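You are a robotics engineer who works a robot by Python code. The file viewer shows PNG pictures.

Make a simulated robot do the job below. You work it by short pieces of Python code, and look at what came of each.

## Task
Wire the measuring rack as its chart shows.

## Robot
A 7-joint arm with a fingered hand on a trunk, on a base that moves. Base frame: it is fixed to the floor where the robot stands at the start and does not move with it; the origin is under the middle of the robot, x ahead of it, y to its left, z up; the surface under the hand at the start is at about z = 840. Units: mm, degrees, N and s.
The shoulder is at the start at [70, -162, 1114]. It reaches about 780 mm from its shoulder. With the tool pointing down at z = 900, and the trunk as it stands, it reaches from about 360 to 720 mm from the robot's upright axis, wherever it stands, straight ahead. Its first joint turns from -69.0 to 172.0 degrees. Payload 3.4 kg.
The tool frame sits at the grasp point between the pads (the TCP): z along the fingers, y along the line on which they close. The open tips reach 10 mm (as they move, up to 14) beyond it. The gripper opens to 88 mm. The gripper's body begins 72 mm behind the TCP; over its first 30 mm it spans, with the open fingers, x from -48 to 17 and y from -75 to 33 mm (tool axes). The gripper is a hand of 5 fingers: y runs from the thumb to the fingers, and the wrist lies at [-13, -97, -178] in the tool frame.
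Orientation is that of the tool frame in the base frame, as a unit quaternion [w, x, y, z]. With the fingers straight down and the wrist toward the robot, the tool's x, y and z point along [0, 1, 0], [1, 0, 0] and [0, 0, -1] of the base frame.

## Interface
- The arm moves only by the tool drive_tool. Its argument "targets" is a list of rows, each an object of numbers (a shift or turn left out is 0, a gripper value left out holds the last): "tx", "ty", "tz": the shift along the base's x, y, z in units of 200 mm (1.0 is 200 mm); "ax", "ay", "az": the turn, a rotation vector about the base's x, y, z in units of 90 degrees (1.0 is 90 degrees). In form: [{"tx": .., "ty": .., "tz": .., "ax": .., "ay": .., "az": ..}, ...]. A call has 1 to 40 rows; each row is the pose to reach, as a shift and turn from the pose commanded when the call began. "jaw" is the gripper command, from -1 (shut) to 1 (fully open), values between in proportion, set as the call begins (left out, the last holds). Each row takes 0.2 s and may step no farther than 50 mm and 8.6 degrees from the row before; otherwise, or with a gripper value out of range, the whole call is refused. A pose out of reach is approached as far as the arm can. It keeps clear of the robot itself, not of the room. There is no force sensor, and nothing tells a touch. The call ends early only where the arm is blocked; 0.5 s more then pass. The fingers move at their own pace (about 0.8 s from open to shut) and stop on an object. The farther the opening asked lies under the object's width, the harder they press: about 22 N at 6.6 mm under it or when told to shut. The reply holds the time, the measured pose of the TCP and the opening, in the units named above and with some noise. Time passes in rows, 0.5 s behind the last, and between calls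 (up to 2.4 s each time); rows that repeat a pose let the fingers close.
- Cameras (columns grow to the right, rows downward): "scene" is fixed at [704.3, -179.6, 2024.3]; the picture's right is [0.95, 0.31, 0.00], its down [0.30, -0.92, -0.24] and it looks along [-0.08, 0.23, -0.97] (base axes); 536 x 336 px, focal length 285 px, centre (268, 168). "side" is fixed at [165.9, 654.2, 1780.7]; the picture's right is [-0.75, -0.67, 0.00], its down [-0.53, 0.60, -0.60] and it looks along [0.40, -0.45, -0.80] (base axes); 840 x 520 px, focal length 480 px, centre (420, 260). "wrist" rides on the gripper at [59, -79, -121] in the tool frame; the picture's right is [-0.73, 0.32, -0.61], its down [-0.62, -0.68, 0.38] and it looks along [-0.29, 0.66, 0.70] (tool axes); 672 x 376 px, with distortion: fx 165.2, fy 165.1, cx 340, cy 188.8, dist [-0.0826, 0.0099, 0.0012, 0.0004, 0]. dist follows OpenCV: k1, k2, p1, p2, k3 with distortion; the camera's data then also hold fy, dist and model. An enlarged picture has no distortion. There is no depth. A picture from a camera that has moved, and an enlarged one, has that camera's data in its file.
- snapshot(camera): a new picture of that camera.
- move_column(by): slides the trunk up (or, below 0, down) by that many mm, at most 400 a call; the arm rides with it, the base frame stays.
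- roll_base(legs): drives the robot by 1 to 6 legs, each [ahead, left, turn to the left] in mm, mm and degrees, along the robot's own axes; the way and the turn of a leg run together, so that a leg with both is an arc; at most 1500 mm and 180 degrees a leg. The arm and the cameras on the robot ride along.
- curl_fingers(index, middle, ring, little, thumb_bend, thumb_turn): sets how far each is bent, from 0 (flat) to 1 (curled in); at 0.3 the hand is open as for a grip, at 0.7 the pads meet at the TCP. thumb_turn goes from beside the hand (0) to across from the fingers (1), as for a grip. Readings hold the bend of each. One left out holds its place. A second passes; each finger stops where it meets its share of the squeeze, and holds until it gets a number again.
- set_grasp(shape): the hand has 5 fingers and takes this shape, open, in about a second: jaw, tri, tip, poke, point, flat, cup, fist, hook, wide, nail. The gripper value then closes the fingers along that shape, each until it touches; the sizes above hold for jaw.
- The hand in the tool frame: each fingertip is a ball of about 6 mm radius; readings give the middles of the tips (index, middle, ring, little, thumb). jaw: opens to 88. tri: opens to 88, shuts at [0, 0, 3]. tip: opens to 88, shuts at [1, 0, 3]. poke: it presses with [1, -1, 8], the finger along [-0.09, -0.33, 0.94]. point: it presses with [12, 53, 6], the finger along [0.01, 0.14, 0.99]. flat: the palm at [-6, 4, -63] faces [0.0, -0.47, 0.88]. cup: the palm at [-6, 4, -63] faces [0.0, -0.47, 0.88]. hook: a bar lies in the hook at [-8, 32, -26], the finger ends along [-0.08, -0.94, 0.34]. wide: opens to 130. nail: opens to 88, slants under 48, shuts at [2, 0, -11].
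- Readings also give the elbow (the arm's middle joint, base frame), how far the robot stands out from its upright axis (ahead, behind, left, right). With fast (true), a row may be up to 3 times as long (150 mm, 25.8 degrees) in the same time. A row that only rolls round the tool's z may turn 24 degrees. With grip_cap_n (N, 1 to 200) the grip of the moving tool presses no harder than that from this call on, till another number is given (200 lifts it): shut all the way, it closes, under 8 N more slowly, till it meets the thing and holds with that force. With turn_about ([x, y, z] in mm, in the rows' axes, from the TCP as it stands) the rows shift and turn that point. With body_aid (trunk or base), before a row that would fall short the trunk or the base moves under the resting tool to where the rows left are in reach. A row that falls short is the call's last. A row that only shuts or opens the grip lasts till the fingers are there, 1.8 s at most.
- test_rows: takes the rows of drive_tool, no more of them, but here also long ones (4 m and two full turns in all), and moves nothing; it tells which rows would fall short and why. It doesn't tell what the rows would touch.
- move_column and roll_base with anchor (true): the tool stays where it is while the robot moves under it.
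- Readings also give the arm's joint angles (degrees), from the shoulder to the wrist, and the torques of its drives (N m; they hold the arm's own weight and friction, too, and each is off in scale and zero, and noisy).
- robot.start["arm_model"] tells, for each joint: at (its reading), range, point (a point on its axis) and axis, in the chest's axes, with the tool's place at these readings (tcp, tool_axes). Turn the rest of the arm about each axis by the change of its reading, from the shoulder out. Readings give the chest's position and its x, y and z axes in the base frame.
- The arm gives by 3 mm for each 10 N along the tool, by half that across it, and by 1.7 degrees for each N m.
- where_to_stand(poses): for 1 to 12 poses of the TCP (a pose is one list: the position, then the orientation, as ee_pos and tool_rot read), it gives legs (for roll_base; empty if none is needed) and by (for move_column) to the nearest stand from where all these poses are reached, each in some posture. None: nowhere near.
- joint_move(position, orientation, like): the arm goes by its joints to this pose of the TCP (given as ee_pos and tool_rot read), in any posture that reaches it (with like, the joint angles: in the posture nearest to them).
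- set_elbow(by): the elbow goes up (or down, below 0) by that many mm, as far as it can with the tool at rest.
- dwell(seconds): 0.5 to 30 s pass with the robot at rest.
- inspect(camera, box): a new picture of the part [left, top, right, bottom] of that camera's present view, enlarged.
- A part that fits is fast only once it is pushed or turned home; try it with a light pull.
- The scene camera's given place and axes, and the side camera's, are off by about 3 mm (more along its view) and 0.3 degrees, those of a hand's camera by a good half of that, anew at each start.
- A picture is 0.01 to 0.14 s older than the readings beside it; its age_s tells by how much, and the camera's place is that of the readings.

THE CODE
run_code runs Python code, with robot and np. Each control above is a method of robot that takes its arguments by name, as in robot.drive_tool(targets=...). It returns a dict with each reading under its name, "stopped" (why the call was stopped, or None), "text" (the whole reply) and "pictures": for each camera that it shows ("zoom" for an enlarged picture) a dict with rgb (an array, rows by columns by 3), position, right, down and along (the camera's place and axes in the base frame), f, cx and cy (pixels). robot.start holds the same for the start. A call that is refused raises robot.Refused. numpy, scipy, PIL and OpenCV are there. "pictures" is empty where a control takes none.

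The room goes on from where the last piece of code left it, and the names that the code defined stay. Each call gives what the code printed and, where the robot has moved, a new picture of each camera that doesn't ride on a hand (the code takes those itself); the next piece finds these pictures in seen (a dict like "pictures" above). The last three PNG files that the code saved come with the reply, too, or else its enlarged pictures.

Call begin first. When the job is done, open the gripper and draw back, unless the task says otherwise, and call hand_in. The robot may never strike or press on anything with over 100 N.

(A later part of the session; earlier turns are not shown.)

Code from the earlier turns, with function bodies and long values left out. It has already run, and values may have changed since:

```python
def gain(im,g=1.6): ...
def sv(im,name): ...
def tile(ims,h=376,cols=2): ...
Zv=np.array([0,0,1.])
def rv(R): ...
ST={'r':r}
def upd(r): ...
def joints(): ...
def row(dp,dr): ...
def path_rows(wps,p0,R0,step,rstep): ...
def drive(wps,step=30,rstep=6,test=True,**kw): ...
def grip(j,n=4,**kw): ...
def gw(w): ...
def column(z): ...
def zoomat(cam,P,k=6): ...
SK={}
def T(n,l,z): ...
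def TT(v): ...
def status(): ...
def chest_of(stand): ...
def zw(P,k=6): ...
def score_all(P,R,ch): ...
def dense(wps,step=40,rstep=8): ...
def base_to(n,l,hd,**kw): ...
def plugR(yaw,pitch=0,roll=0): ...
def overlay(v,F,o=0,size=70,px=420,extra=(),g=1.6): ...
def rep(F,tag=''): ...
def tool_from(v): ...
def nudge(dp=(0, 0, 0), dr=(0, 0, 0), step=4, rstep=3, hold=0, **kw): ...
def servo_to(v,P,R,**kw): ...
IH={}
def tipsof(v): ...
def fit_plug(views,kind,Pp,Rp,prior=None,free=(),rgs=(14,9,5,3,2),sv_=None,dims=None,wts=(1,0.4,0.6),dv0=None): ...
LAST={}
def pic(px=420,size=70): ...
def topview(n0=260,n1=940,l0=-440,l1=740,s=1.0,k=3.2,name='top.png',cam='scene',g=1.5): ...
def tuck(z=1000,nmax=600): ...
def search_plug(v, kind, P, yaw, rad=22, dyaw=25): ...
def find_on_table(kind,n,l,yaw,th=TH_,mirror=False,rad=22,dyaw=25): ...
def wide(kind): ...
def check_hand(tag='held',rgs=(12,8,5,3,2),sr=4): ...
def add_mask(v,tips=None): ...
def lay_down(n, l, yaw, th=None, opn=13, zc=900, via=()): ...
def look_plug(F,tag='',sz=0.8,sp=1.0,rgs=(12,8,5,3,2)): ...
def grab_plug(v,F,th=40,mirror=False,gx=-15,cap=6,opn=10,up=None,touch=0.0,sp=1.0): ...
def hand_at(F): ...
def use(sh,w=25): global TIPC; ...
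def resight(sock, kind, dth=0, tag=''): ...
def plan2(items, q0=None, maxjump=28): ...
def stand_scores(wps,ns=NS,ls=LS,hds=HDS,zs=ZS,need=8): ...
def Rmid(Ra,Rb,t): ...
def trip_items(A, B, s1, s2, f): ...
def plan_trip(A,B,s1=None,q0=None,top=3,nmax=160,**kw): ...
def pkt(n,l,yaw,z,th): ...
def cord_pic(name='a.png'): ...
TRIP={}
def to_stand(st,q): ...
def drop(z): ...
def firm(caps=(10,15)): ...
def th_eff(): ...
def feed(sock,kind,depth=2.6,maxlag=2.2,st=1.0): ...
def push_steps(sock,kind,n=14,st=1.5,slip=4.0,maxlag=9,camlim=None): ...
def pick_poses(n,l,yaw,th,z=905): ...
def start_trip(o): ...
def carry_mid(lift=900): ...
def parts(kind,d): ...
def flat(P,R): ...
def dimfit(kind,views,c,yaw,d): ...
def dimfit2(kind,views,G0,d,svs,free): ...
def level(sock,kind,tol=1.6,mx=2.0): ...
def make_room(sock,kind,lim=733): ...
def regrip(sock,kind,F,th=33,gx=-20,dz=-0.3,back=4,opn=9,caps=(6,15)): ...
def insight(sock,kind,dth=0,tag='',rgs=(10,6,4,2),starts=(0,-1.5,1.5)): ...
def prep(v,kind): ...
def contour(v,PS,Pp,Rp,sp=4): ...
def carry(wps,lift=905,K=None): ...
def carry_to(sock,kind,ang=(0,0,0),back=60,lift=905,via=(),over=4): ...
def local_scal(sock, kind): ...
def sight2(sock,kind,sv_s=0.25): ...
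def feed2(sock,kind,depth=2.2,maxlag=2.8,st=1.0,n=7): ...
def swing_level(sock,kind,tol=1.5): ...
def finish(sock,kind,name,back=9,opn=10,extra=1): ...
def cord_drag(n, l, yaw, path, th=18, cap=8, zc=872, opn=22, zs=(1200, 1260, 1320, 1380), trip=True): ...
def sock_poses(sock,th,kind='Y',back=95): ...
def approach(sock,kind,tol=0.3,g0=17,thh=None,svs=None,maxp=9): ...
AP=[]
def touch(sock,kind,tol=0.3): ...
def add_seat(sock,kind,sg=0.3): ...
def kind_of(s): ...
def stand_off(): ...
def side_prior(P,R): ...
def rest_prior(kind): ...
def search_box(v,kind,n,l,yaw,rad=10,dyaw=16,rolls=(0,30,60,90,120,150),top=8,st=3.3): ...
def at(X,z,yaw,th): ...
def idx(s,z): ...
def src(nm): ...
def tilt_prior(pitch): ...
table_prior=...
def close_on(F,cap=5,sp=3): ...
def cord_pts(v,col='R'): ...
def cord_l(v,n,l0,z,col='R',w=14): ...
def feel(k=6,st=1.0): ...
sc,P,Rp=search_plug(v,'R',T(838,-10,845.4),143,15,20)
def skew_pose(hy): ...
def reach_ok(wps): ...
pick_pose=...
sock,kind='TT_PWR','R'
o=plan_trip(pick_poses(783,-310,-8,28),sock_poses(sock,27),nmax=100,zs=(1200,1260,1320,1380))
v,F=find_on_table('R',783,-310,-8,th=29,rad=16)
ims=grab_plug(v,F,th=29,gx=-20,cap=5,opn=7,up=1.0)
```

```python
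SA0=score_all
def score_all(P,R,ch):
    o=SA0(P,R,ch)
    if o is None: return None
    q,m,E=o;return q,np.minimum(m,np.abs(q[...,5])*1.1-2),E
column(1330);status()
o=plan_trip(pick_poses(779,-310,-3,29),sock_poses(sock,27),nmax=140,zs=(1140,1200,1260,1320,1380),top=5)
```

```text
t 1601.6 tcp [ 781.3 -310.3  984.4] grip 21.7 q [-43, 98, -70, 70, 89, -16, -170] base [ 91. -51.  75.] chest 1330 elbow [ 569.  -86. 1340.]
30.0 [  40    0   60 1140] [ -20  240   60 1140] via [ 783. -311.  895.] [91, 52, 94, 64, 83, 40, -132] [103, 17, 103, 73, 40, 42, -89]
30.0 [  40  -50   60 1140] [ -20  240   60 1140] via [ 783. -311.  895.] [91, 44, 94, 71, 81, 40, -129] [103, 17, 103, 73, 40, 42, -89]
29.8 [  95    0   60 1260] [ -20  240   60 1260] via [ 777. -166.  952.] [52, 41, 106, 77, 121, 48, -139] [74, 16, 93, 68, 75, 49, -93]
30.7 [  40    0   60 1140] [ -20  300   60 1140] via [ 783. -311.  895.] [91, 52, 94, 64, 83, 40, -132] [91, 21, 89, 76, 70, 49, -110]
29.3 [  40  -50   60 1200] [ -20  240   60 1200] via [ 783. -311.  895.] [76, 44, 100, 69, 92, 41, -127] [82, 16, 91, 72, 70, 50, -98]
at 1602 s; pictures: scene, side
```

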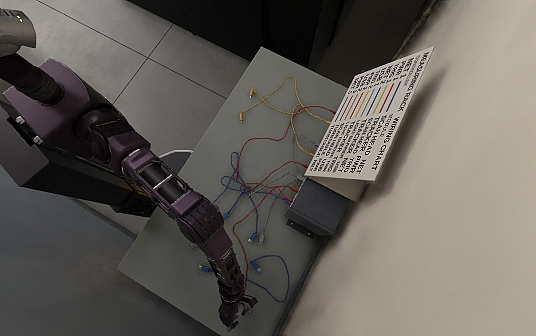

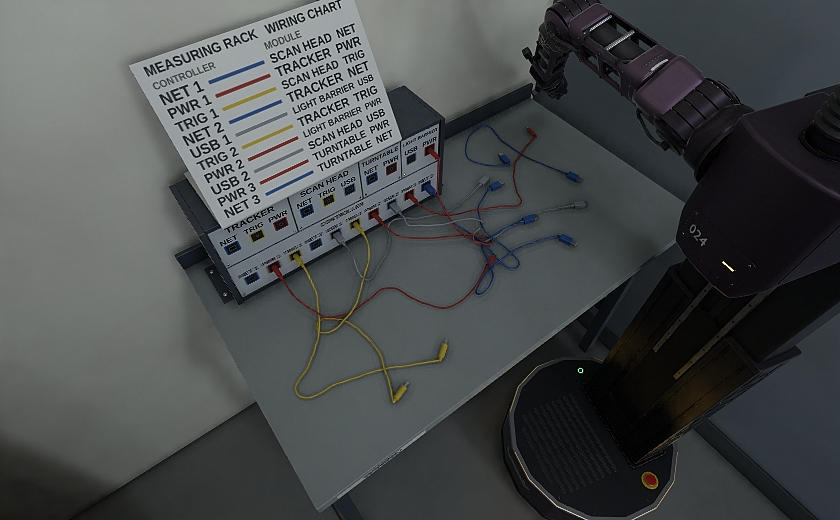

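```python
def score_all(P,R,ch):
    o=SA0(P,R,ch)
    if o is None: return None
    q,m,E=o;m=np.minimum(m,np.abs(q[...,5])*1.1-2)
    if FAM[0]: m=np.where(q[...,2]<20,m,-5)
    return q,m,E
FAM=[True]
o=plan_trip(pick_poses(779,-310,-3,29),sock_poses(sock,27),nmax=140,zs=(1140,1200,1260,1320,1380),top=6)
for x in o[:6]: print(x[5][:, 5].round().astype(int).tolist()[:14], x[5][5].round())
```

```text
28.2 [  95    0   60 1260] [ -20  365   60 1260] via [ 777. -228.  952.] [10, 108, -85, 77, -112, 36, -8] [-35, 111, -27, 72, -100, 52, -16]
30.6 [  95    0   60 1260] [ -20  420   60 1260] via [ 777. -256.  952.] [10, 108, -85, 77, -112, 36, -8] [-16, 106, -43, 69, -105, 50, -21]
28.2 [  95  -50   60 1260] [ -20  365   60 1260] via [ 777. -253.  952.] [3, 109, -73, 83, -115, 43, -4] [-35, 111, -27, 72, -100, 52, -16]
28.2 [  95  120   40 1140] [ -20  600   40 1140] via [ 777. -286.  952.] [1, 111, -47, 68, -102, 47, -47] [-33, 112, -13, 50, -91, 51, -60]
29.8 [  95  -50   60 1260] [ -20  420   60 1260] via [ 777. -281.  952.] [3, 109, -73, 83, -115, 43, -4] [-27, 110, -41, 69, -98, 44, -20]
32.7 [  95    0   60 1260] [ -20  480   60 1260] via [ 777. -286.  952.] [10, 108, -85, 77, -112, 36, -8] [-5, 104, -60, 64, -100, 42, -28]
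[36, 33, 33, 32, 34, 37, 34, 32, 35, 37, 42, 42, 48, 49] [ -25.   80.  -44.   52. -122.   37.  -10.]
[36, 33, 33, 32, 34, 37, 34, 32, 35, 40, 40, 45, 51, 50] [ -25.   80.  -44.   52. -122.   37.  -10.]
[43, 43, 43, 42, 44, 49, 44, 40, 42, 43, 44, 44, 45, 50] [ -31.   79.  -25.   60. -131.   49.   -9.]
[47, 43, 42, 41, 40, 48, 43, 44, 46, 48, 48, 50, 52, 52] [ -28.   88.  -10.   57. -125.   48.  -41.]
[43, 43, 43, 42, 44, 49, 44, 40, 41, 42, 42, 43, 47, 46] [ -31.   79.  -25.   60. -131.   49.   -9.]
[36, 33, 33, 32, 34, 37, 34, 32, 33, 37, 37, 41, 46, 45] [ -25.   80.  -44.   52. -122.   37.  -10.]
at 1602 s; pictures: none, as the robot has not moved
```

```python
base_to(-100,100,75);status()
def start_trip(o,tk=True):
    if tk: tuck(960,640)
    for _,v_,s1,s2,C,qs in o[:12]:
        try: to_stand(s1,qs[0])
        except RuntimeError as e:
            if 'no way' in str(e): continue
            raise
        TRIP.update(s1=s1,s2=s2,C=C,qs=qs);print('trip',np.round(s1),np.round(s2),round(v_));status();return
    raise RuntimeError('no start')
start_trip(o,tk=False)
v,F=find_on_table('R',782,-310,-3,th=29,rad=16);sv(overlay(v,F),'a.png');status()
```

```text
t 1603.8 tcp [ 589.2 -158.6  986.3] grip 21.7 q [-43, 99, -70, 70, 89, -15, -170] base [-100.  103.   75.] chest 1331 elbow [ 380.   68. 1336.]
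trip [  95    0   60 1260] [ -20  365   60 1260] 28
t 1630.4 tcp [ 784.  -314.9  971.9] grip 21.6 q [8, 108, -84, 77, -112, 35, -8] base [96.  1. 60.] chest 1258 elbow [ 527. -178. 1325.]
found 0.86 [ 799.55 -313.96  845.26] [-8.9 -0.3 -0.2] [(131, 144, 0.11)]
t 1631.8 tcp [ 751.9 -319.8  880.8] grip 21.6 q [7, 96, -90, 74, -128, 34, 13] base [96.  1. 60.] chest 1258 elbow [ 539. -178. 1262.]
at 1632 s; pictures: scene, side, a.png
```

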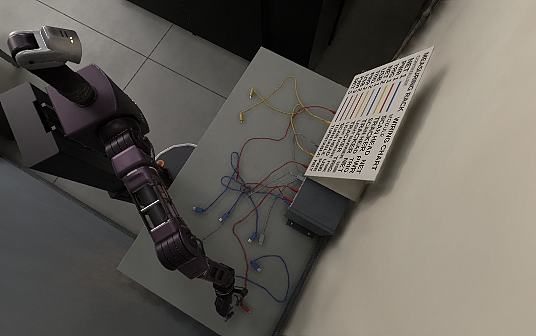

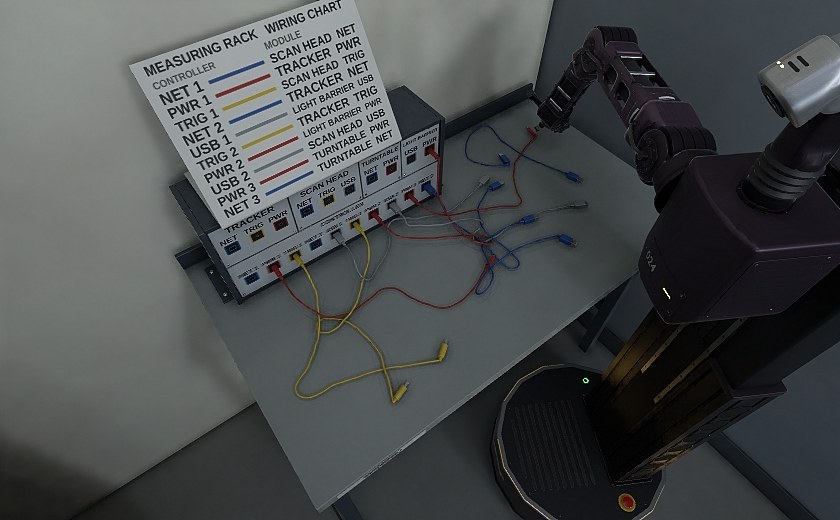

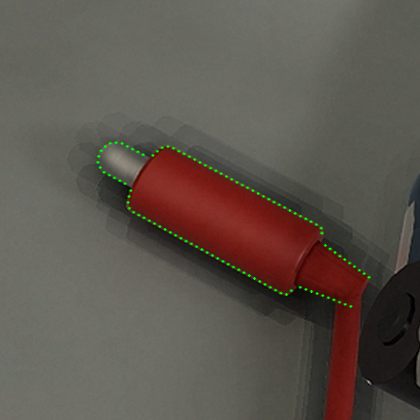

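```python
def grab2(v,F,th=29,mirror=False,gx=-20,cap=5,opn=7,up=1.0,sp=2,hy=None):
    kind=F['kind'];grip(gw(wide(kind)+opn),grip_cap_n=200);pp=pick_pose if hy is None else skew_pose(hy)
    G,GR=pp(F,th,mirror,gx,up);p,R=tool_from(v);L=path_rows([(G+Zv*h,GR) for h in (22,12,8,4)],p,R,15,5);rows=[row(x-p,rv(y@R.T)) for x,y in L]
    t=robot.test_rows(targets=rows)['text']
    if not t.startswith('every row'): print(t);raise RuntimeError('reach')
    upd(robot.drive_tool(targets=rows));v,F=look_plug(F,'over',sp=sp);d=LAST['rel']
    if F['info'][0][0]<40 or abs(d[1])>4 or d[2]<-9: sv(overlay(v,F),'a.png');raise RuntimeError('not seen well')
    n0=F['info'][0][0];F1=F;G,GR=pp(F,th,mirror,gx,up);servo_to(v,G,GR,step=2)
    v,F=look_plug(F,'at',sp=sp,rgs=(10,6,4,2));d=LAST['rel']
    if F['info'][0][0]<0.6*n0 or d[2]<-up-2.6: sv(overlay(v,F,extra=tipsof(v)),'a.png');raise RuntimeError('check before closing')
    if abs(d[1])>1.2 or -d[2]>up+0.9:
        G,GR=pp(F,th,mirror,gx,up);e=G-tool_from(v)[0];e[2]=max(e[2],-1.2);nudge(e,step=2)
    return close_on(F,cap,max(sp,1.5))
def firm(caps=(14,)):
    for cap in caps:
        grip(-1,n=7,grip_cap_n=cap);IH['a2'],IH['B2']=IH['a'],IH['B'];v,F=check_hand(f'cap{cap}',sr=6)
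        if F['info'][0][0]<25: sv(overlay(v,F),'a.png');raise RuntimeError('lost')
    IH['a2'],IH['B2']=IH['a'],IH['B'];return overlay(v,F,extra=tipsof(v))
ims=grab2(v,F,up=1.0);ims.append(firm());sv(tile(ims),'a.png');print(th_eff());status()
```

```text
over axis from tips [18.5 -0.1 -5. ] plug [ 798.1 -312.1  845.9] [-8.6  0.4 -0.1] dyaw 0.2 w 19.2 [(90, 140, 0.15)]
at axis from tips [19.8  0.4 -1.4] plug [ 797.2 -313.4  845.9] [-8.9  0.2 -0.1] dyaw -0.5 w 19.1 [(97, 140, 0.14)]
shut axis from tips [20.   0.1 -1.6] plug [ 797.1 -313.6  845.6] [-9.4  0.3  0. ] dyaw -1.1 w 7.9 [(78, 141, 0.24)]
held axis from tips [20.1  0.3 -1.9] plug [ 798.9 -312.   852.6] [-8.5 -2.4  0.1] dyaw -0.2 w 7.4 [(74, 141, 0.2)]
cap14 axis from tips [20.2  0.3 -1.8] plug [ 798.7 -312.   852.4] [-8.7 -3.4  0. ] dyaw -0.4 w 6.4 [(77, 140, 0.21)]
32.28905974199482
t 1639.7 tcp [ 781.5 -310.6  845.9] grip 6.4 q [10, 85, -86, 54, -111, 37, -6] base [96.  1. 60.] chest 1259 elbow [ 539. -161. 1203.]
at 1640 s; pictures: scene, side, a.png
```

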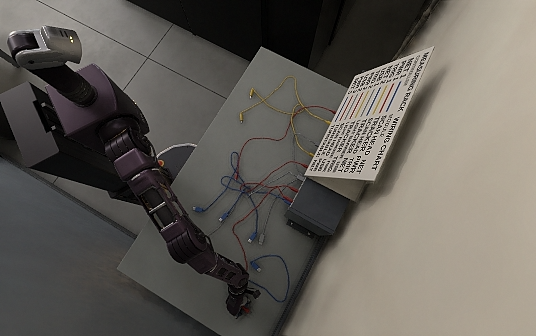

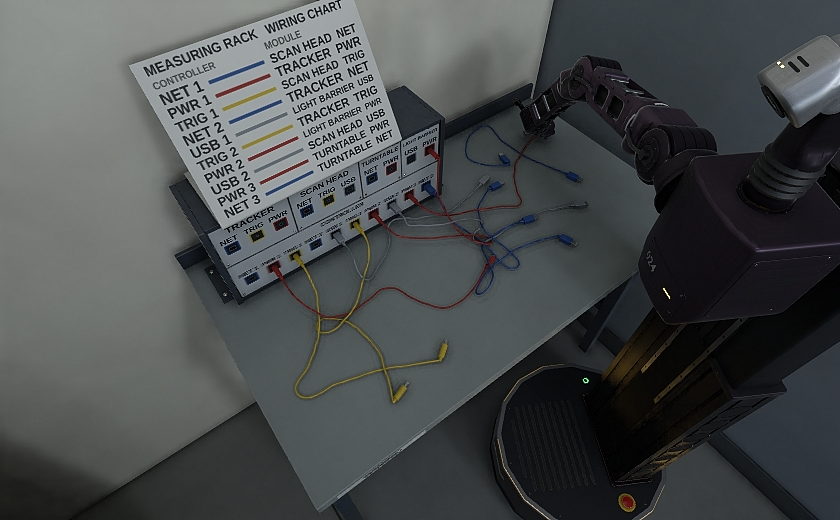

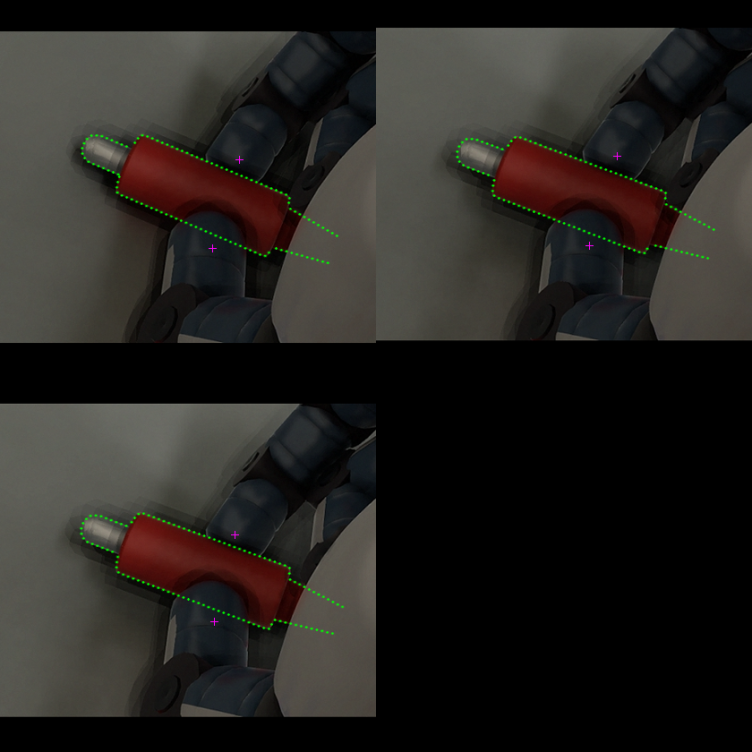

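```python
th=29
im=carry_to(sock,kind,via=[pkt(700,-265,-5,935,th),pkt(610,-150,0,985,th),pkt(575,0,0,1020,th),pkt(590,140,0,1030,th)],back=70,lift=900)
print(th_eff());status();sv(tile([im,gain(zoomat('side',T(640,80,880),3.5)['rgb'],1.6)]),'a.png')
```

```text
carried axis from tips [20.5  0.2 -3.6] plug [ 669.3  221.  1021. ] [1.4 8.3 0.2] dyaw 1.0 w 5.4 [(66, 141, 0.14)]
24.16261203824348
t 1663.3 tcp [ 653.3  218.1 1010.4] grip 5.4 q [-8, 116, -50, 103, -119, 60, 10] base [-16. 363.  59.] chest 1259 elbow [ 423.  223. 1369.]
at 1664 s; pictures: scene, side, a.png
```

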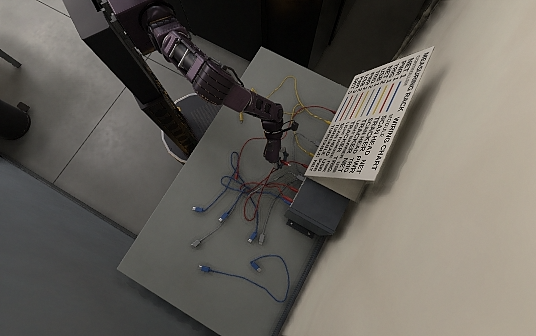

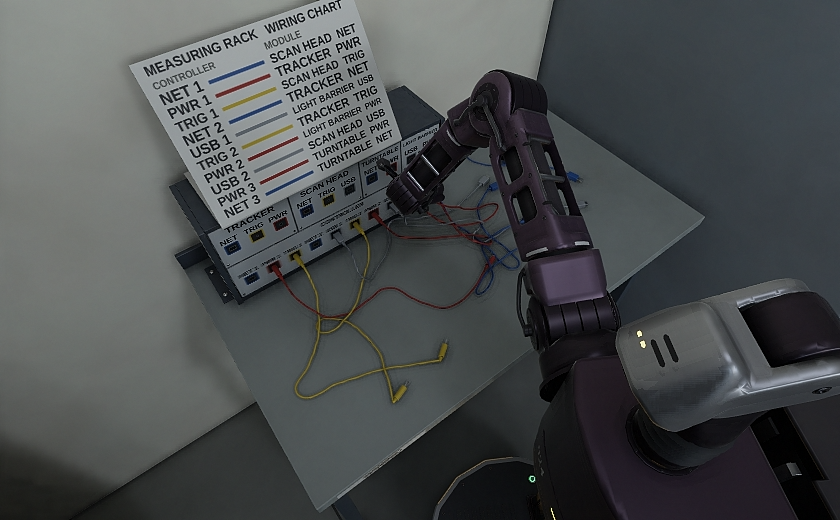

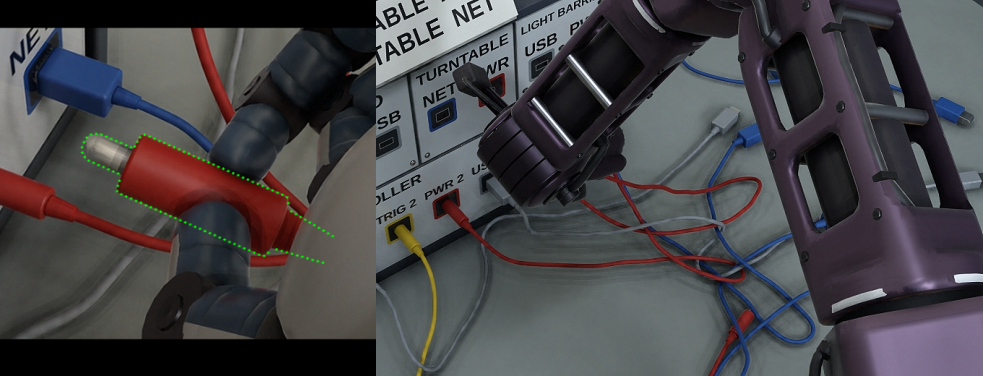

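```python
approach(sock,kind,thh=29,tol=0.25,maxp=8)
sv(tile(AP+pic(px=400)),'a.png')
```

```text
tip [-16.61   0.58  -0.12] ang [-1.7  5.4  0.1] | hand [20.9  0.   0.4] w 5.9 | reg (39, 0.15) fit [(82, 141, 0.18), (48, 116, 0.27)] ds [-0.6 -0.4 -0.1]
tip [-17.22  -0.85   0.09] ang [-0.5  5.4  1. ] | hand [21.  -0.   0.5] w 5.9 | reg (41, 0.15) fit [(81, 141, 0.21), (48, 116, 0.21)] ds [-0.3 -0.4 -0.1]
 tip [-3.23  0.39  0.54] ang [0.2 5.4 0.2] | hand [20.9 -0.   0.4] [-1.  11.6  0.6] w 5.9 | reg (28, 0.14) fit [(77, 141, 0.24)]
 tip [-3.11  0.35  0.37] ang [0.2 5.4 0.3] | hand [20.9 -0.   0.5] [-1.  11.6  0.6] w 5.9 | reg (28, 0.14) fit [(80, 141, 0.21)]
 tip [-2.98 -0.46  0.38] ang [0.2 5.4 0.3] | hand [21.  -0.   0.5] [-1.  11.6  0.6] w 5.9 | reg (30, 0.15) fit [(77, 141, 0.21)]
 tip [-2.75  0.54 -0.28] ang [0.2 5.5 0.3] | hand [20.9 -0.   0.5] [-1.  11.6  0.6] w 5.9 | reg (28, 0.16) fit [(80, 141, 0.19)]
cam n 711.7 th_eff 23.4
at 1669 s; pictures: scene, side, a.png
```

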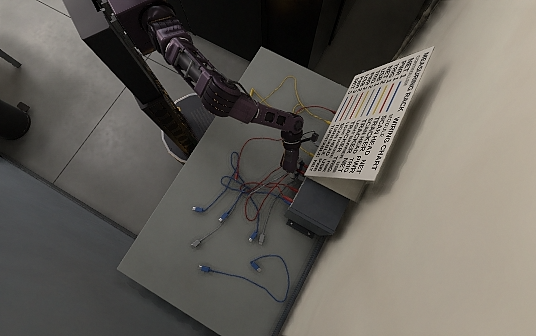

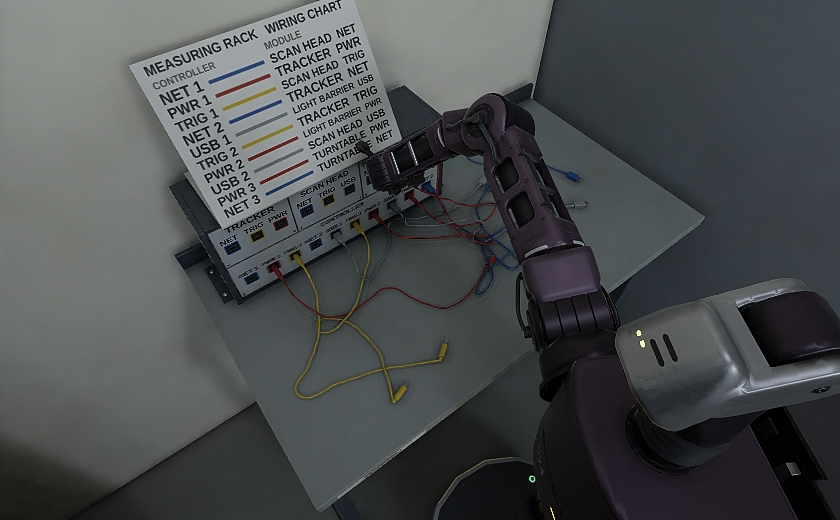

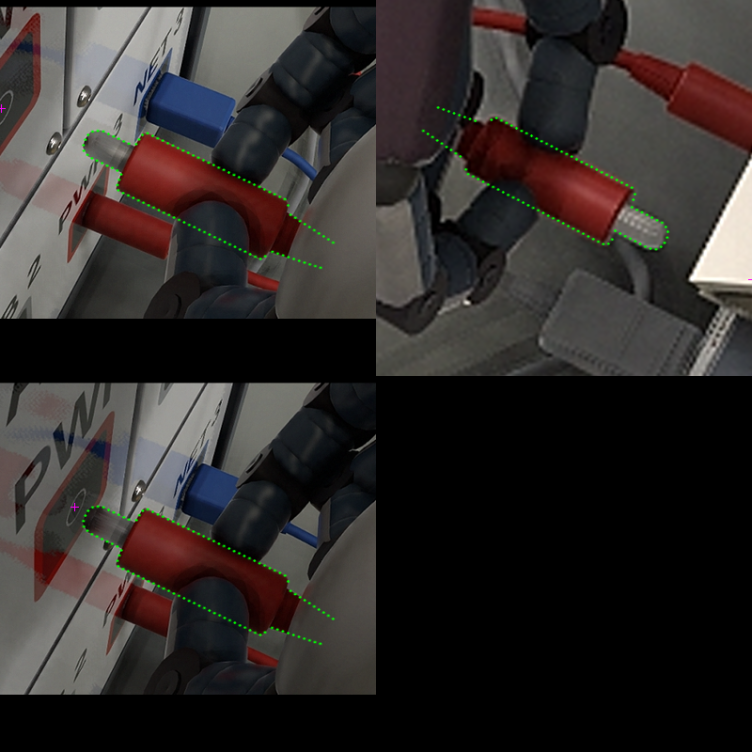

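```python
touch(sock,kind);ims=feed2(sock,kind,depth=2.2,maxlag=2.8,st=1.2)
if LAST['tip'][0]>1.5: ims+=level(sock,kind)
sv(tile(ims[-5:]+pic(px=400)),'a.png')
```

```text
tip [-1.5  -0.06 -0.28] ang [0.1 5.3 0.3] | hand [20.9 -0.   0.4] [-1.1 11.5  0.6] w 5.9 | reg (28, 0.15) fit [(71, 141, 0.16)]
cmd -0.3 tip [-0.2  0.   0.1] ang [0.9 5.8 0.2] | hand [20.9  0.1  0.4] [-0.3 12.   0.4] w 5.9 | reg 26 fit (72, 141, 0.21) cam 714
cmd 0.9 tip [ 0.2  0.  -0. ] ang [0.2 6.7 0.3] | hand [20.7 -0.1  0.7] [-1.  12.8  0.6] w 5.9 | reg 26 fit (66, 139, 0.2) cam 715
cmd 2.1 tip [1.2 0.2 0.1] ang [0.8 5.8 0.3] | hand [20.3 -0.1  0. ] [-0.4 11.9  0.4] w 5.5 | reg 21 fit (67, 141, 0.18) cam 716
cmd 3.3 tip [1.7 0.  0.1] ang [ 5.7  5.9 -0.3] | hand [20.5  1.1  0.5] [ 4.8 11.9 -0.6] w 5.4 | reg 23 fit (71, 139, 0.2) cam 717
cmd 4.5 tip [2.3 0.1 0.2] ang [ 4.9  5.8 -0.1] | hand [20.3  0.8  0.3] [ 4.  11.9 -0.3] w 5.5 | reg 22 fit (62, 138, 0.21) cam 718
level tip [2.7 0.1 0.2] ang [3.6 3.1 0.2] | hand [20.5  0.4 -0.5] [2.7 9.2 0.1] w 5.5 | reg 19 fit (62, 140, 0.22) cam 718
level tip [3.2 0.1 0.1] ang [1.4 0.8 0.4] | hand [20.8 -0.  -1.2] [0.5 6.8 0.6] w 5.6 | reg 18 fit (58, 140, 0.21) cam 718
at 1675 s; pictures: scene, side, a.png
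```

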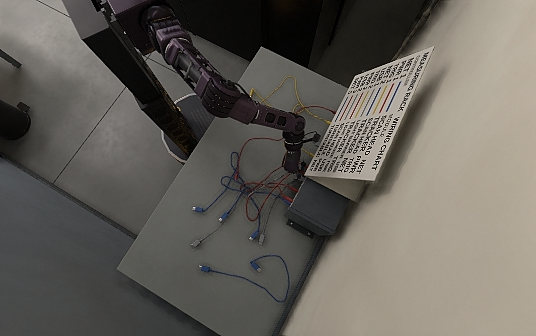

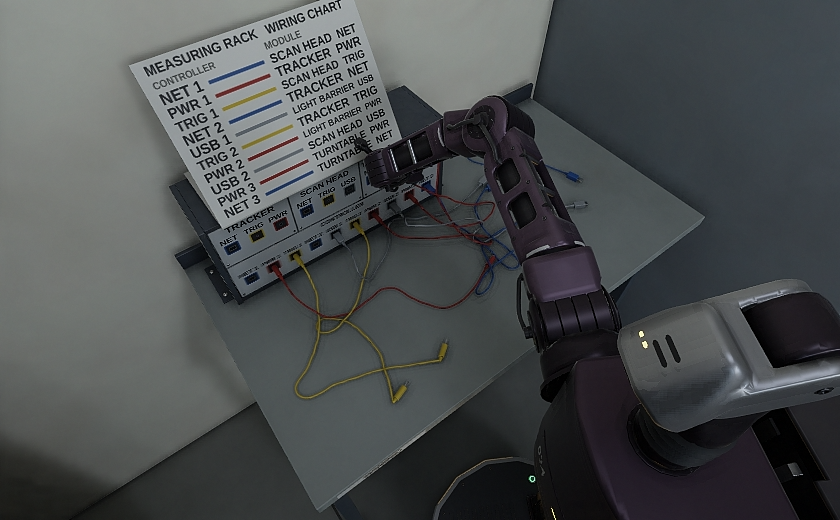

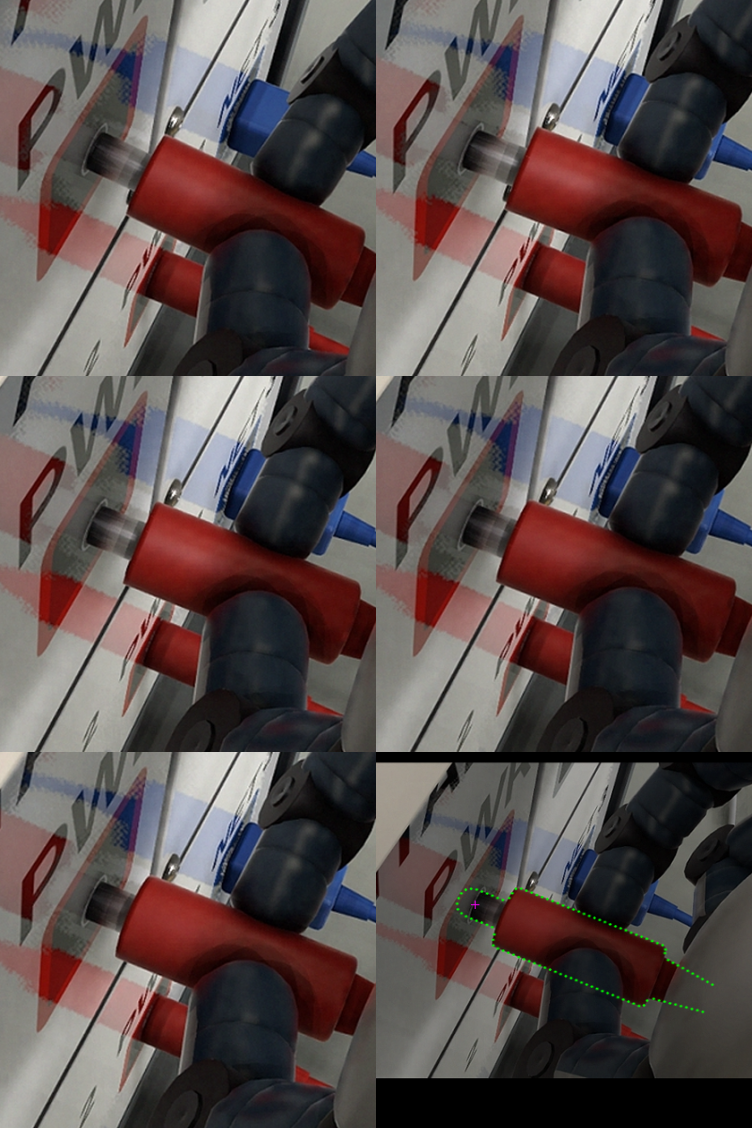

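```python
ims=push_steps(sock,kind,st=1.8,maxlag=9,camlim=741)
sv(tile(ims[-3:]+pic(px=400)),'a.png')
```

```text
+1.8 tip [3.6 0.1 0.1] ang [ 0.3 -0.4  0.4] | hand [20.8 -0.2 -1.4] [-0.7  5.7  0.7] w 5.4 | reg 15 fit (57, 141, 0.25) cam 719
+3.6 tip [4.4 0.  0. ] ang [ 1.  -1.1  0.3] | hand [19.8  0.1 -1.7] [0.  4.7 0.6] w 5.6 | reg 12 fit (57, 143, 0.2) cam 720
+5.4 tip [4.6 0.1 0. ] ang [ 1.7 -0.7  0.4] | hand [19.4  0.3 -1.7] [0.8 5.2 0.6] w 5.5 | reg 11 fit (55, 141, 0.21) cam 721
+7.2 tip [7.2 0.  0.1] ang [0.8 3.5 0.4] | hand [17.9  0.5 -2.4] [-0.3  9.6  0.7] w 5.5 | reg 7 fit (35, 141, 0.15) cam 725
+9.0 tip [5.1 1.3 0.3] ang [0.  3.4 0.5] | hand [15.3  0.4 -3.4] [-1.   9.5  0.8] w 5.5 | reg 0 fit (40, 142, 0.14) cam 726
at 1679 s; pictures: scene, side, a.png
```

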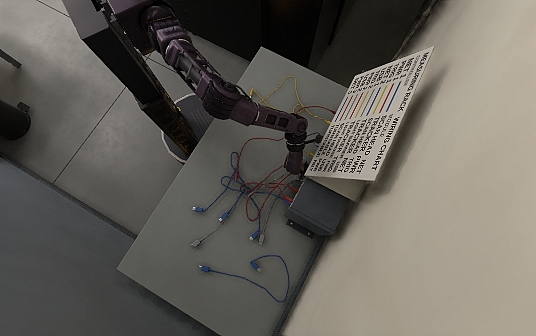

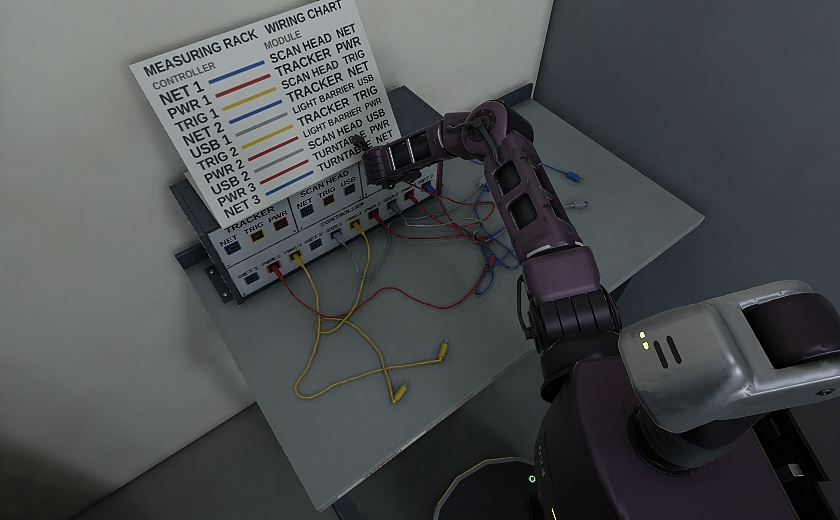

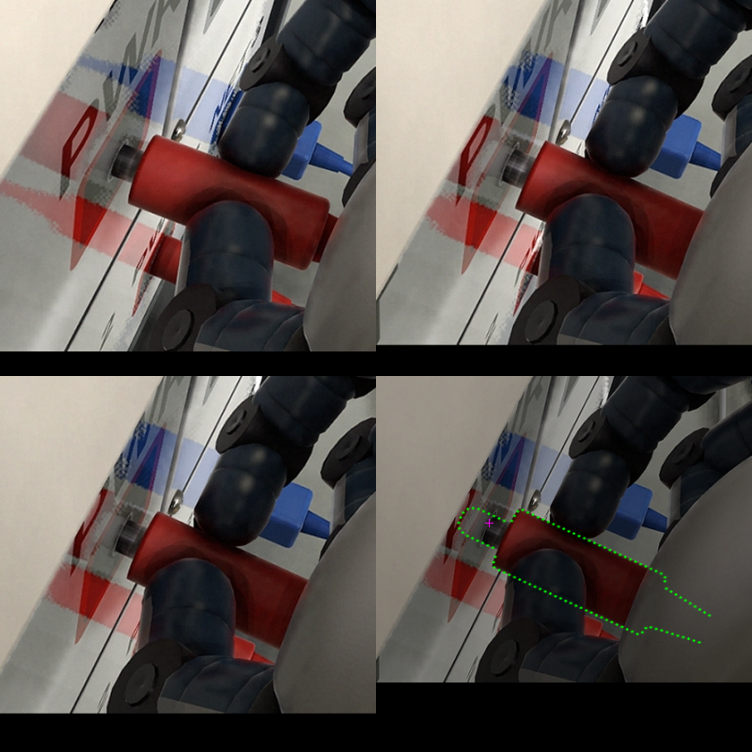

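```python
src('see_in_socket');src('regrasp_pose')
Fs=dict(LAST['F']);Fs['R']=plugR(0,2,0);Fs['P']=TT(SK[sock])-Fs['R'][:,0]*(9.1-4.6)
ims=regrip(sock,kind,Fs,th=33,gx=-21,dz=-0.8,back=4,caps=(6,18))
sv(tile(ims),'a.png')
```

```text
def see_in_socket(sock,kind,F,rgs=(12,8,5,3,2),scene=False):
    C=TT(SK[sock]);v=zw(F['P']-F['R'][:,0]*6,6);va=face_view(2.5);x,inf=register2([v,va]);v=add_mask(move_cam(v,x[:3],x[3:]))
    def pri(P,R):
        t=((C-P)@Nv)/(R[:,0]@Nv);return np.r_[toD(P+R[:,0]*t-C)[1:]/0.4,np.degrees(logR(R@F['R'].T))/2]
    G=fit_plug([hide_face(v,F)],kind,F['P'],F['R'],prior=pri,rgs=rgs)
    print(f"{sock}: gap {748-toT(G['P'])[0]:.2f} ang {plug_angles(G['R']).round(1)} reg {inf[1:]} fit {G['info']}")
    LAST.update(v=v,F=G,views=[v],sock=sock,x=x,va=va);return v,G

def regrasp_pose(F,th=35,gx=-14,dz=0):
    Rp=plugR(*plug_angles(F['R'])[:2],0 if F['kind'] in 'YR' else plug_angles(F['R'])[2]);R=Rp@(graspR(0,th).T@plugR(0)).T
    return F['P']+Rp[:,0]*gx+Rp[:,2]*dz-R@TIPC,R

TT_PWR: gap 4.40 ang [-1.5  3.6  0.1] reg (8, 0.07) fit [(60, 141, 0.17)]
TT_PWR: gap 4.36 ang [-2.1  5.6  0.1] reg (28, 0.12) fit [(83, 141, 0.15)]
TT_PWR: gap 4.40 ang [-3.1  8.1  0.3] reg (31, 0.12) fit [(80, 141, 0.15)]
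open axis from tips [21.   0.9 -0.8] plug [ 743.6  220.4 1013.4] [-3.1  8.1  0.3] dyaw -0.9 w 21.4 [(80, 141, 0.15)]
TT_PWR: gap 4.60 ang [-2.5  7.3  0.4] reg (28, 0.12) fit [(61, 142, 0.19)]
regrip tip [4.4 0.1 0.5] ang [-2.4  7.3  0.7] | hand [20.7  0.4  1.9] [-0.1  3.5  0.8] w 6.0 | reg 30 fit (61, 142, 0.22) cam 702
at 1688 s; pictures: scene, side, a.png
```

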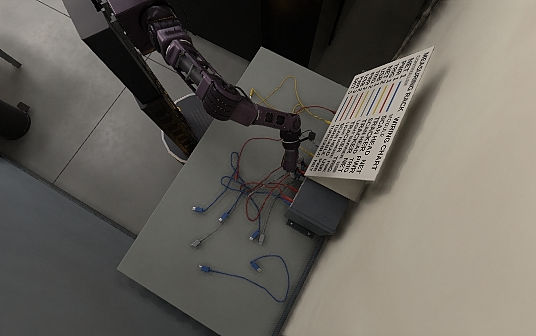

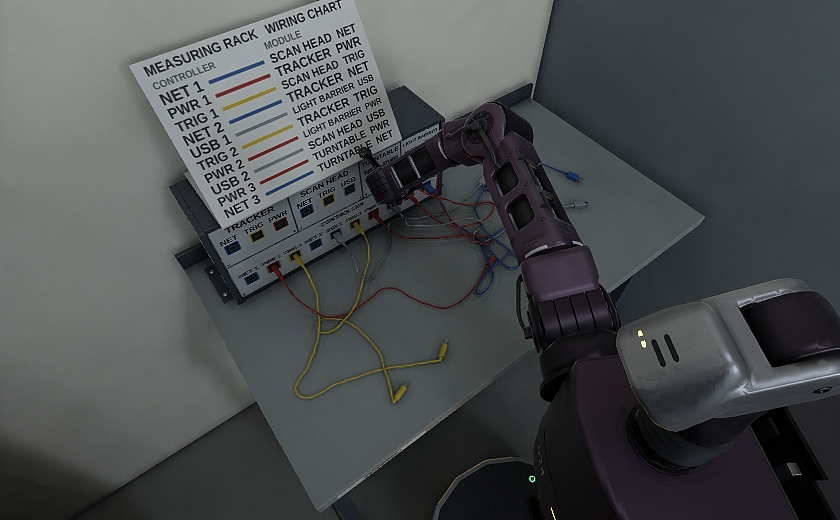

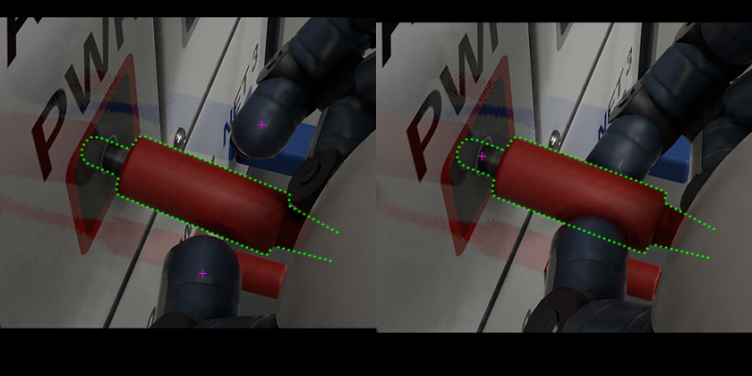

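```python
swing_level(sock,kind)
ims=push_steps(sock,kind,st=2,maxlag=10,camlim=741)
sv(tile(ims[-3:]+pic(px=400)),'a.png')
```

```text
swing tip [4.3 0.  0.1] ang [ 0.3 -0.1  0.9] | hand [20.7  0.6  2. ] [0.  3.6 1. ] w 5.8 | reg 28 fit (62, 142, 0.19) cam 715
+2.0 tip [4.4 0.  0.1] ang [-0.2  1.   1.3] | hand [19.8  0.6  2.6] [-0.4  4.8  1.4] w 6.1 | reg 24 fit (55, 141, 0.3) cam 716
+4.0 tip [4.4 0.1 0.1] ang [1.7 0.4 1.1] | hand [19.4  0.7  2.6] [1.4 4.3 1.1] w 5.9 | reg 25 fit (57, 139, 0.23) cam 716
+6.0 tip [4.5 0.1 0.1] ang [2.9 0.3 0.9] | hand [18.5  0.9  2.5] [2.7 4.2 0.9] w 5.9 | reg 21 fit (52, 139, 0.21) cam 717
+8.0 tip [8.4 0.2 0.1] ang [2.1 0.7 1. ] | hand [18.9  0.4  2.6] [1.8 4.5 1. ] w 6.0 | reg 13 fit (47, 140, 0.19) cam 721
+10.0 tip [9.1 0.1 0.2] ang [1.9 1.  1. ] | hand [18.6  0.6  2.9] [1.7 4.6 1. ] w 6.2 | reg 10 fit (44, 139, 0.23) cam 721
at 1694 s; pictures: scene, side, a.png
```

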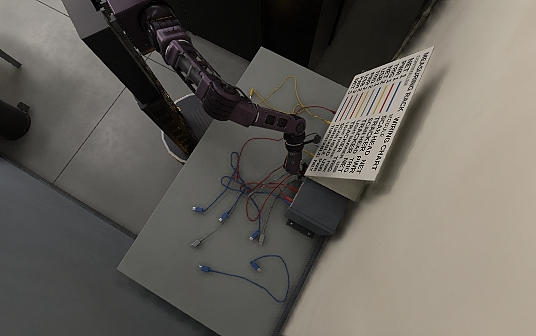

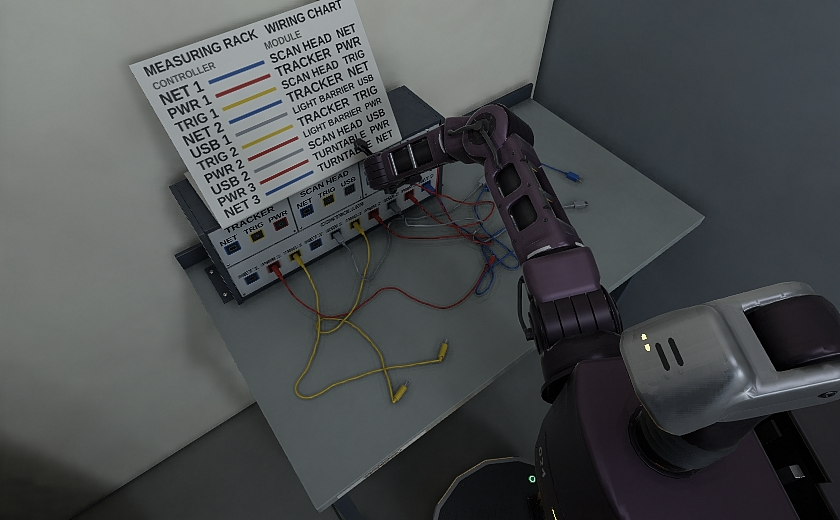

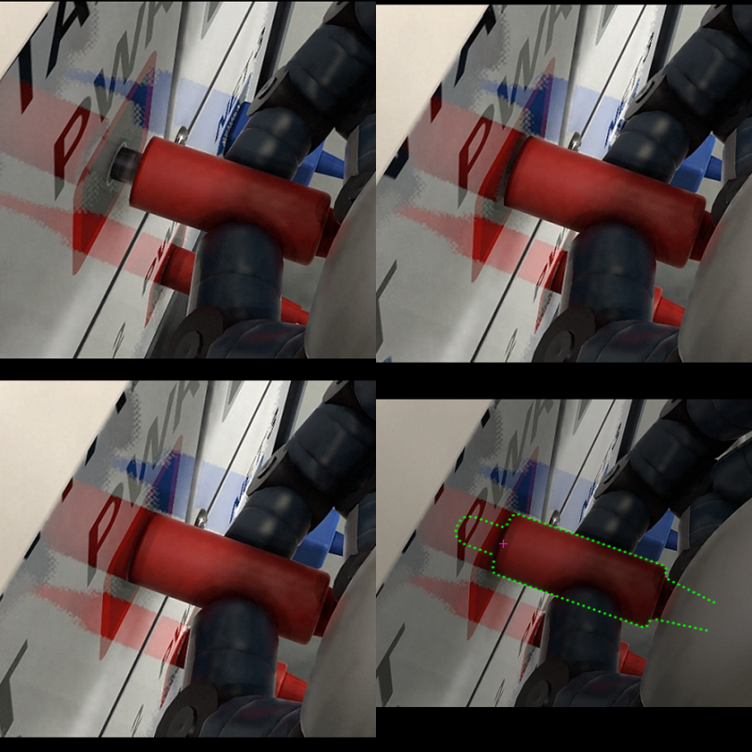

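```python
im=finish(sock,kind,'R3',back=11,extra=1,opn=9);sv(tile(im),'a.png')
stand_off();topview(330,930,-380,450,s=0.75,k=4.5,name='b.png')
```

```text
pull tip [ 8.8 -0.1  0.3] ang [-1.6  2.4  1.1] | hand [22.2 -0.6  2.9] [-1.9  6.2  1.2] w 5.1 | reg 20 fit (51, 141, 0.24) cam 718
TT_PWR: gap 0.38 ang [-0.8  4.  -0. ] reg (40, 0.21) fit [(54, 142, 0.11)]
at 1708 s; pictures: scene, side, a.png, b.png
```

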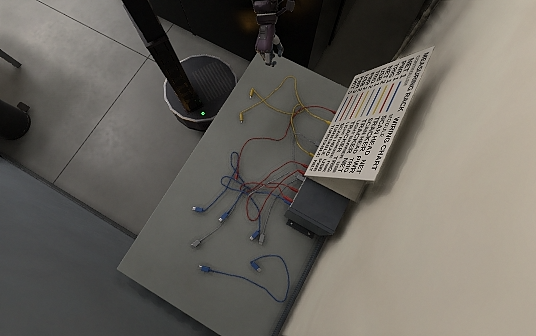

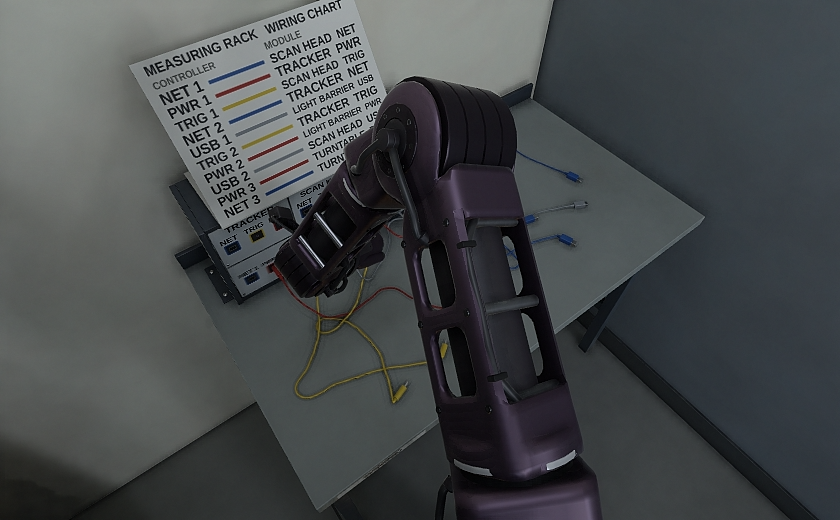

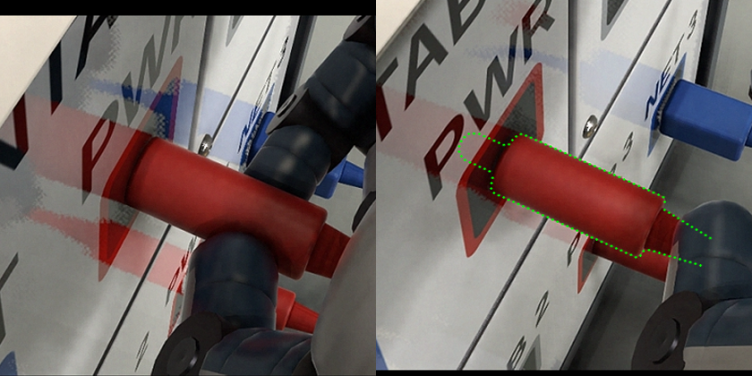

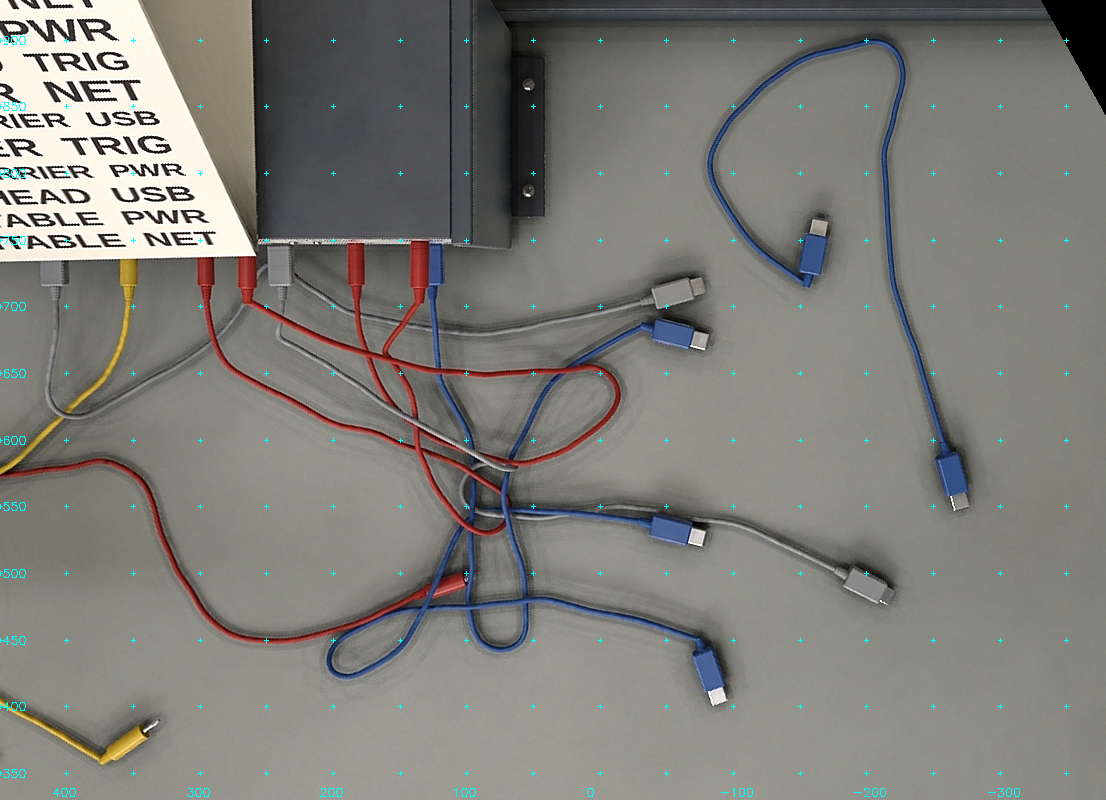

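```python
def arc_push(cn,cl,r,a0,a1,hy0,hy1,z=848.2,th=15,k=6):
    return [pkt(cn+r*np.cos(np.radians(a)),cl+r*np.sin(np.radians(a)),h,z,th) for a,h in zip(np.linspace(a0,a1,k),np.linspace(hy0,hy1,k))]
W=arc_push(709,-40,39,-112,0,10,100)
A=[pkt(620,-80,10,985,15),pkt(694,-76,10,900,15),W[0]];B=W[1:]+[pkt(750,-50,100,920,15)]
o=plan_trip(A,B,nmax=100,zs=(1200,1260,1320,1380),top=4);o=[x for x in o if x[2]==x[3]]
use('nail',22);start_trip(o)
drive([pkt(680,-85,10,930,15),pkt(680,-85,10,890,15)],step=20)
v=add_mask(zw(T(700,-58,845),4));
FG=fit_plug([v],'G',T(712,-54,845.4)+plugR(-75)[:,0]*15,plugR(-75),prior=table_prior('G',1,3),rgs=(20,14,8,5,3,2));rep(FG)
sc,P,Rp=search_plug(v,'B',T(680,-54,846.3),-103,12,15);FB=fit_plug([v],'B',P,Rp,prior=table_prior('B',1,3),rgs=(12,8,5,3,2));rep(FB)
sv(tile([overlay(v,FG),overlay(v,FB),gain(v['rgb'],1.8)]),'a.png')
```

```text
26.8 [  40  300   40 1260] [  40  120   40 1260] via [696. -77. 837.] [37, 109, -83, 95, 54, -52, 142] [7, 59, 10, 57, 72, -51, -5]
25.4 [  40  300   40 1200] [  40  180   40 1200] via [696. -77. 837.] [23, 118, -71, 99, 63, -50, 138] [1, 68, 17, 54, 83, -56, -11]
25.4 [  40  365   40 1200] [  40  180   40 1200] via [696. -77. 837.] [46, 116, -86, 87, 64, -49, 121] [1, 68, 17, 54, 83, -56, -11]
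22.9 [  95  300   40 1200] [  40  180   40 1200] via [696. -77. 837.] [39, 124, -84, 111, 55, -55, 142] [2, 66, 20, 54, 79, -58, -11]
Traceback (most recent call last):
  File "code246", line 6, in <module>
    use('nail',22);start_trip(o)
                   ~~~~~~~~~~^^^
  File "code237", line 10, in start_trip
    raise RuntimeError('no start')
RuntimeError: no start
at 1709 s; pictures: scene, side
```

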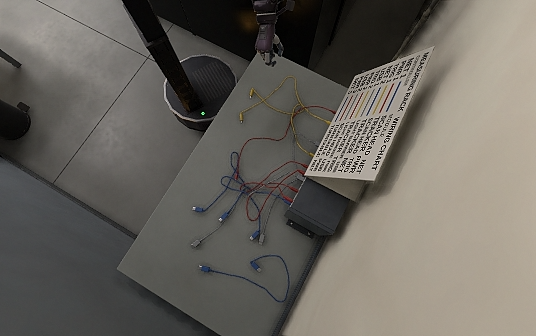

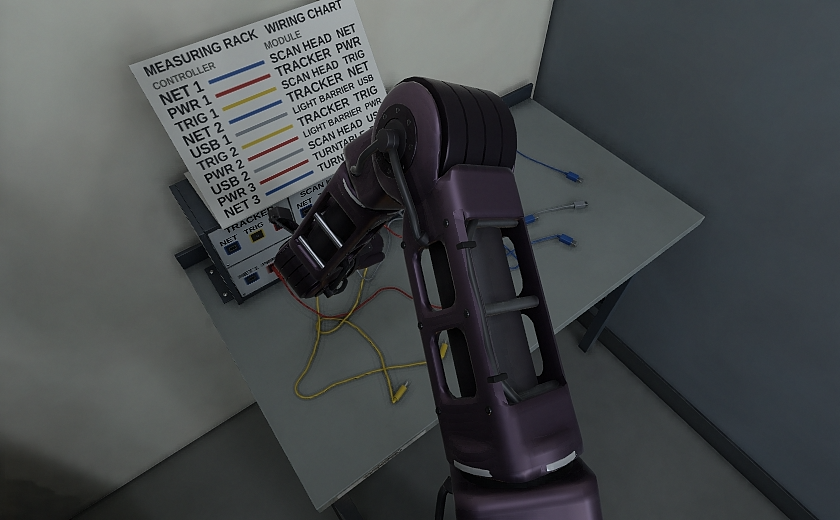

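```python
def plan_one(W,top=3,nmax=120,zs=(1200,1260,1320,1380)):
    S1=stand_scores(W,zs=zs);out=[];Wd=dense(W)
    for x,u in sorted(S1.items(),key=lambda kv:-kv[1])[:nmax]:
        ch=chest_of(x);v,qs=plan2([(P,R,ch) for P,R in Wd])
        if v>0: out.append((min(v,28)-0.012*np.abs(qs[0]-joints()).max(),v,x,x,W[-1],qs))
    out.sort(key=lambda r:-r[0])
    for _,v,x,y,C,qs in out[:top]: print(round(v,1),np.round(x).astype(int),qs[0].round().astype(int).tolist(),qs[-1].round().astype(int).tolist())
    if not out: print('none',len(S1))
    return out
for h1 in (90,70,55):
    W=arc_push(709,-40,39,-112,0,10,h1);print(h1)
    o=plan_one([pkt(620,-80,10,985,15),pkt(694,-76,10,900,15)]+W+[pkt(750,-50,h1,920,15)])
    if o and o[0][1]>15: break
```

```text
90
17.4 [  95  120   75 1200] [-36, 129, -94, 125, -23, -23, -80] [-8, 105, -117, 79, -74, -54, -99]
17.2 [  40  240   40 1200] [12, 118, -58, 106, 62, -56, 148] [-8, 72, 18, 48, 91, -50, -9]
15.5 [  40 -100   90 1200] [29, 130, -89, 116, -103, 63, -6] [83, 130, -118, 79, -105, 22, -119]
at 1709 s; pictures: none, as the robot has not moved
```

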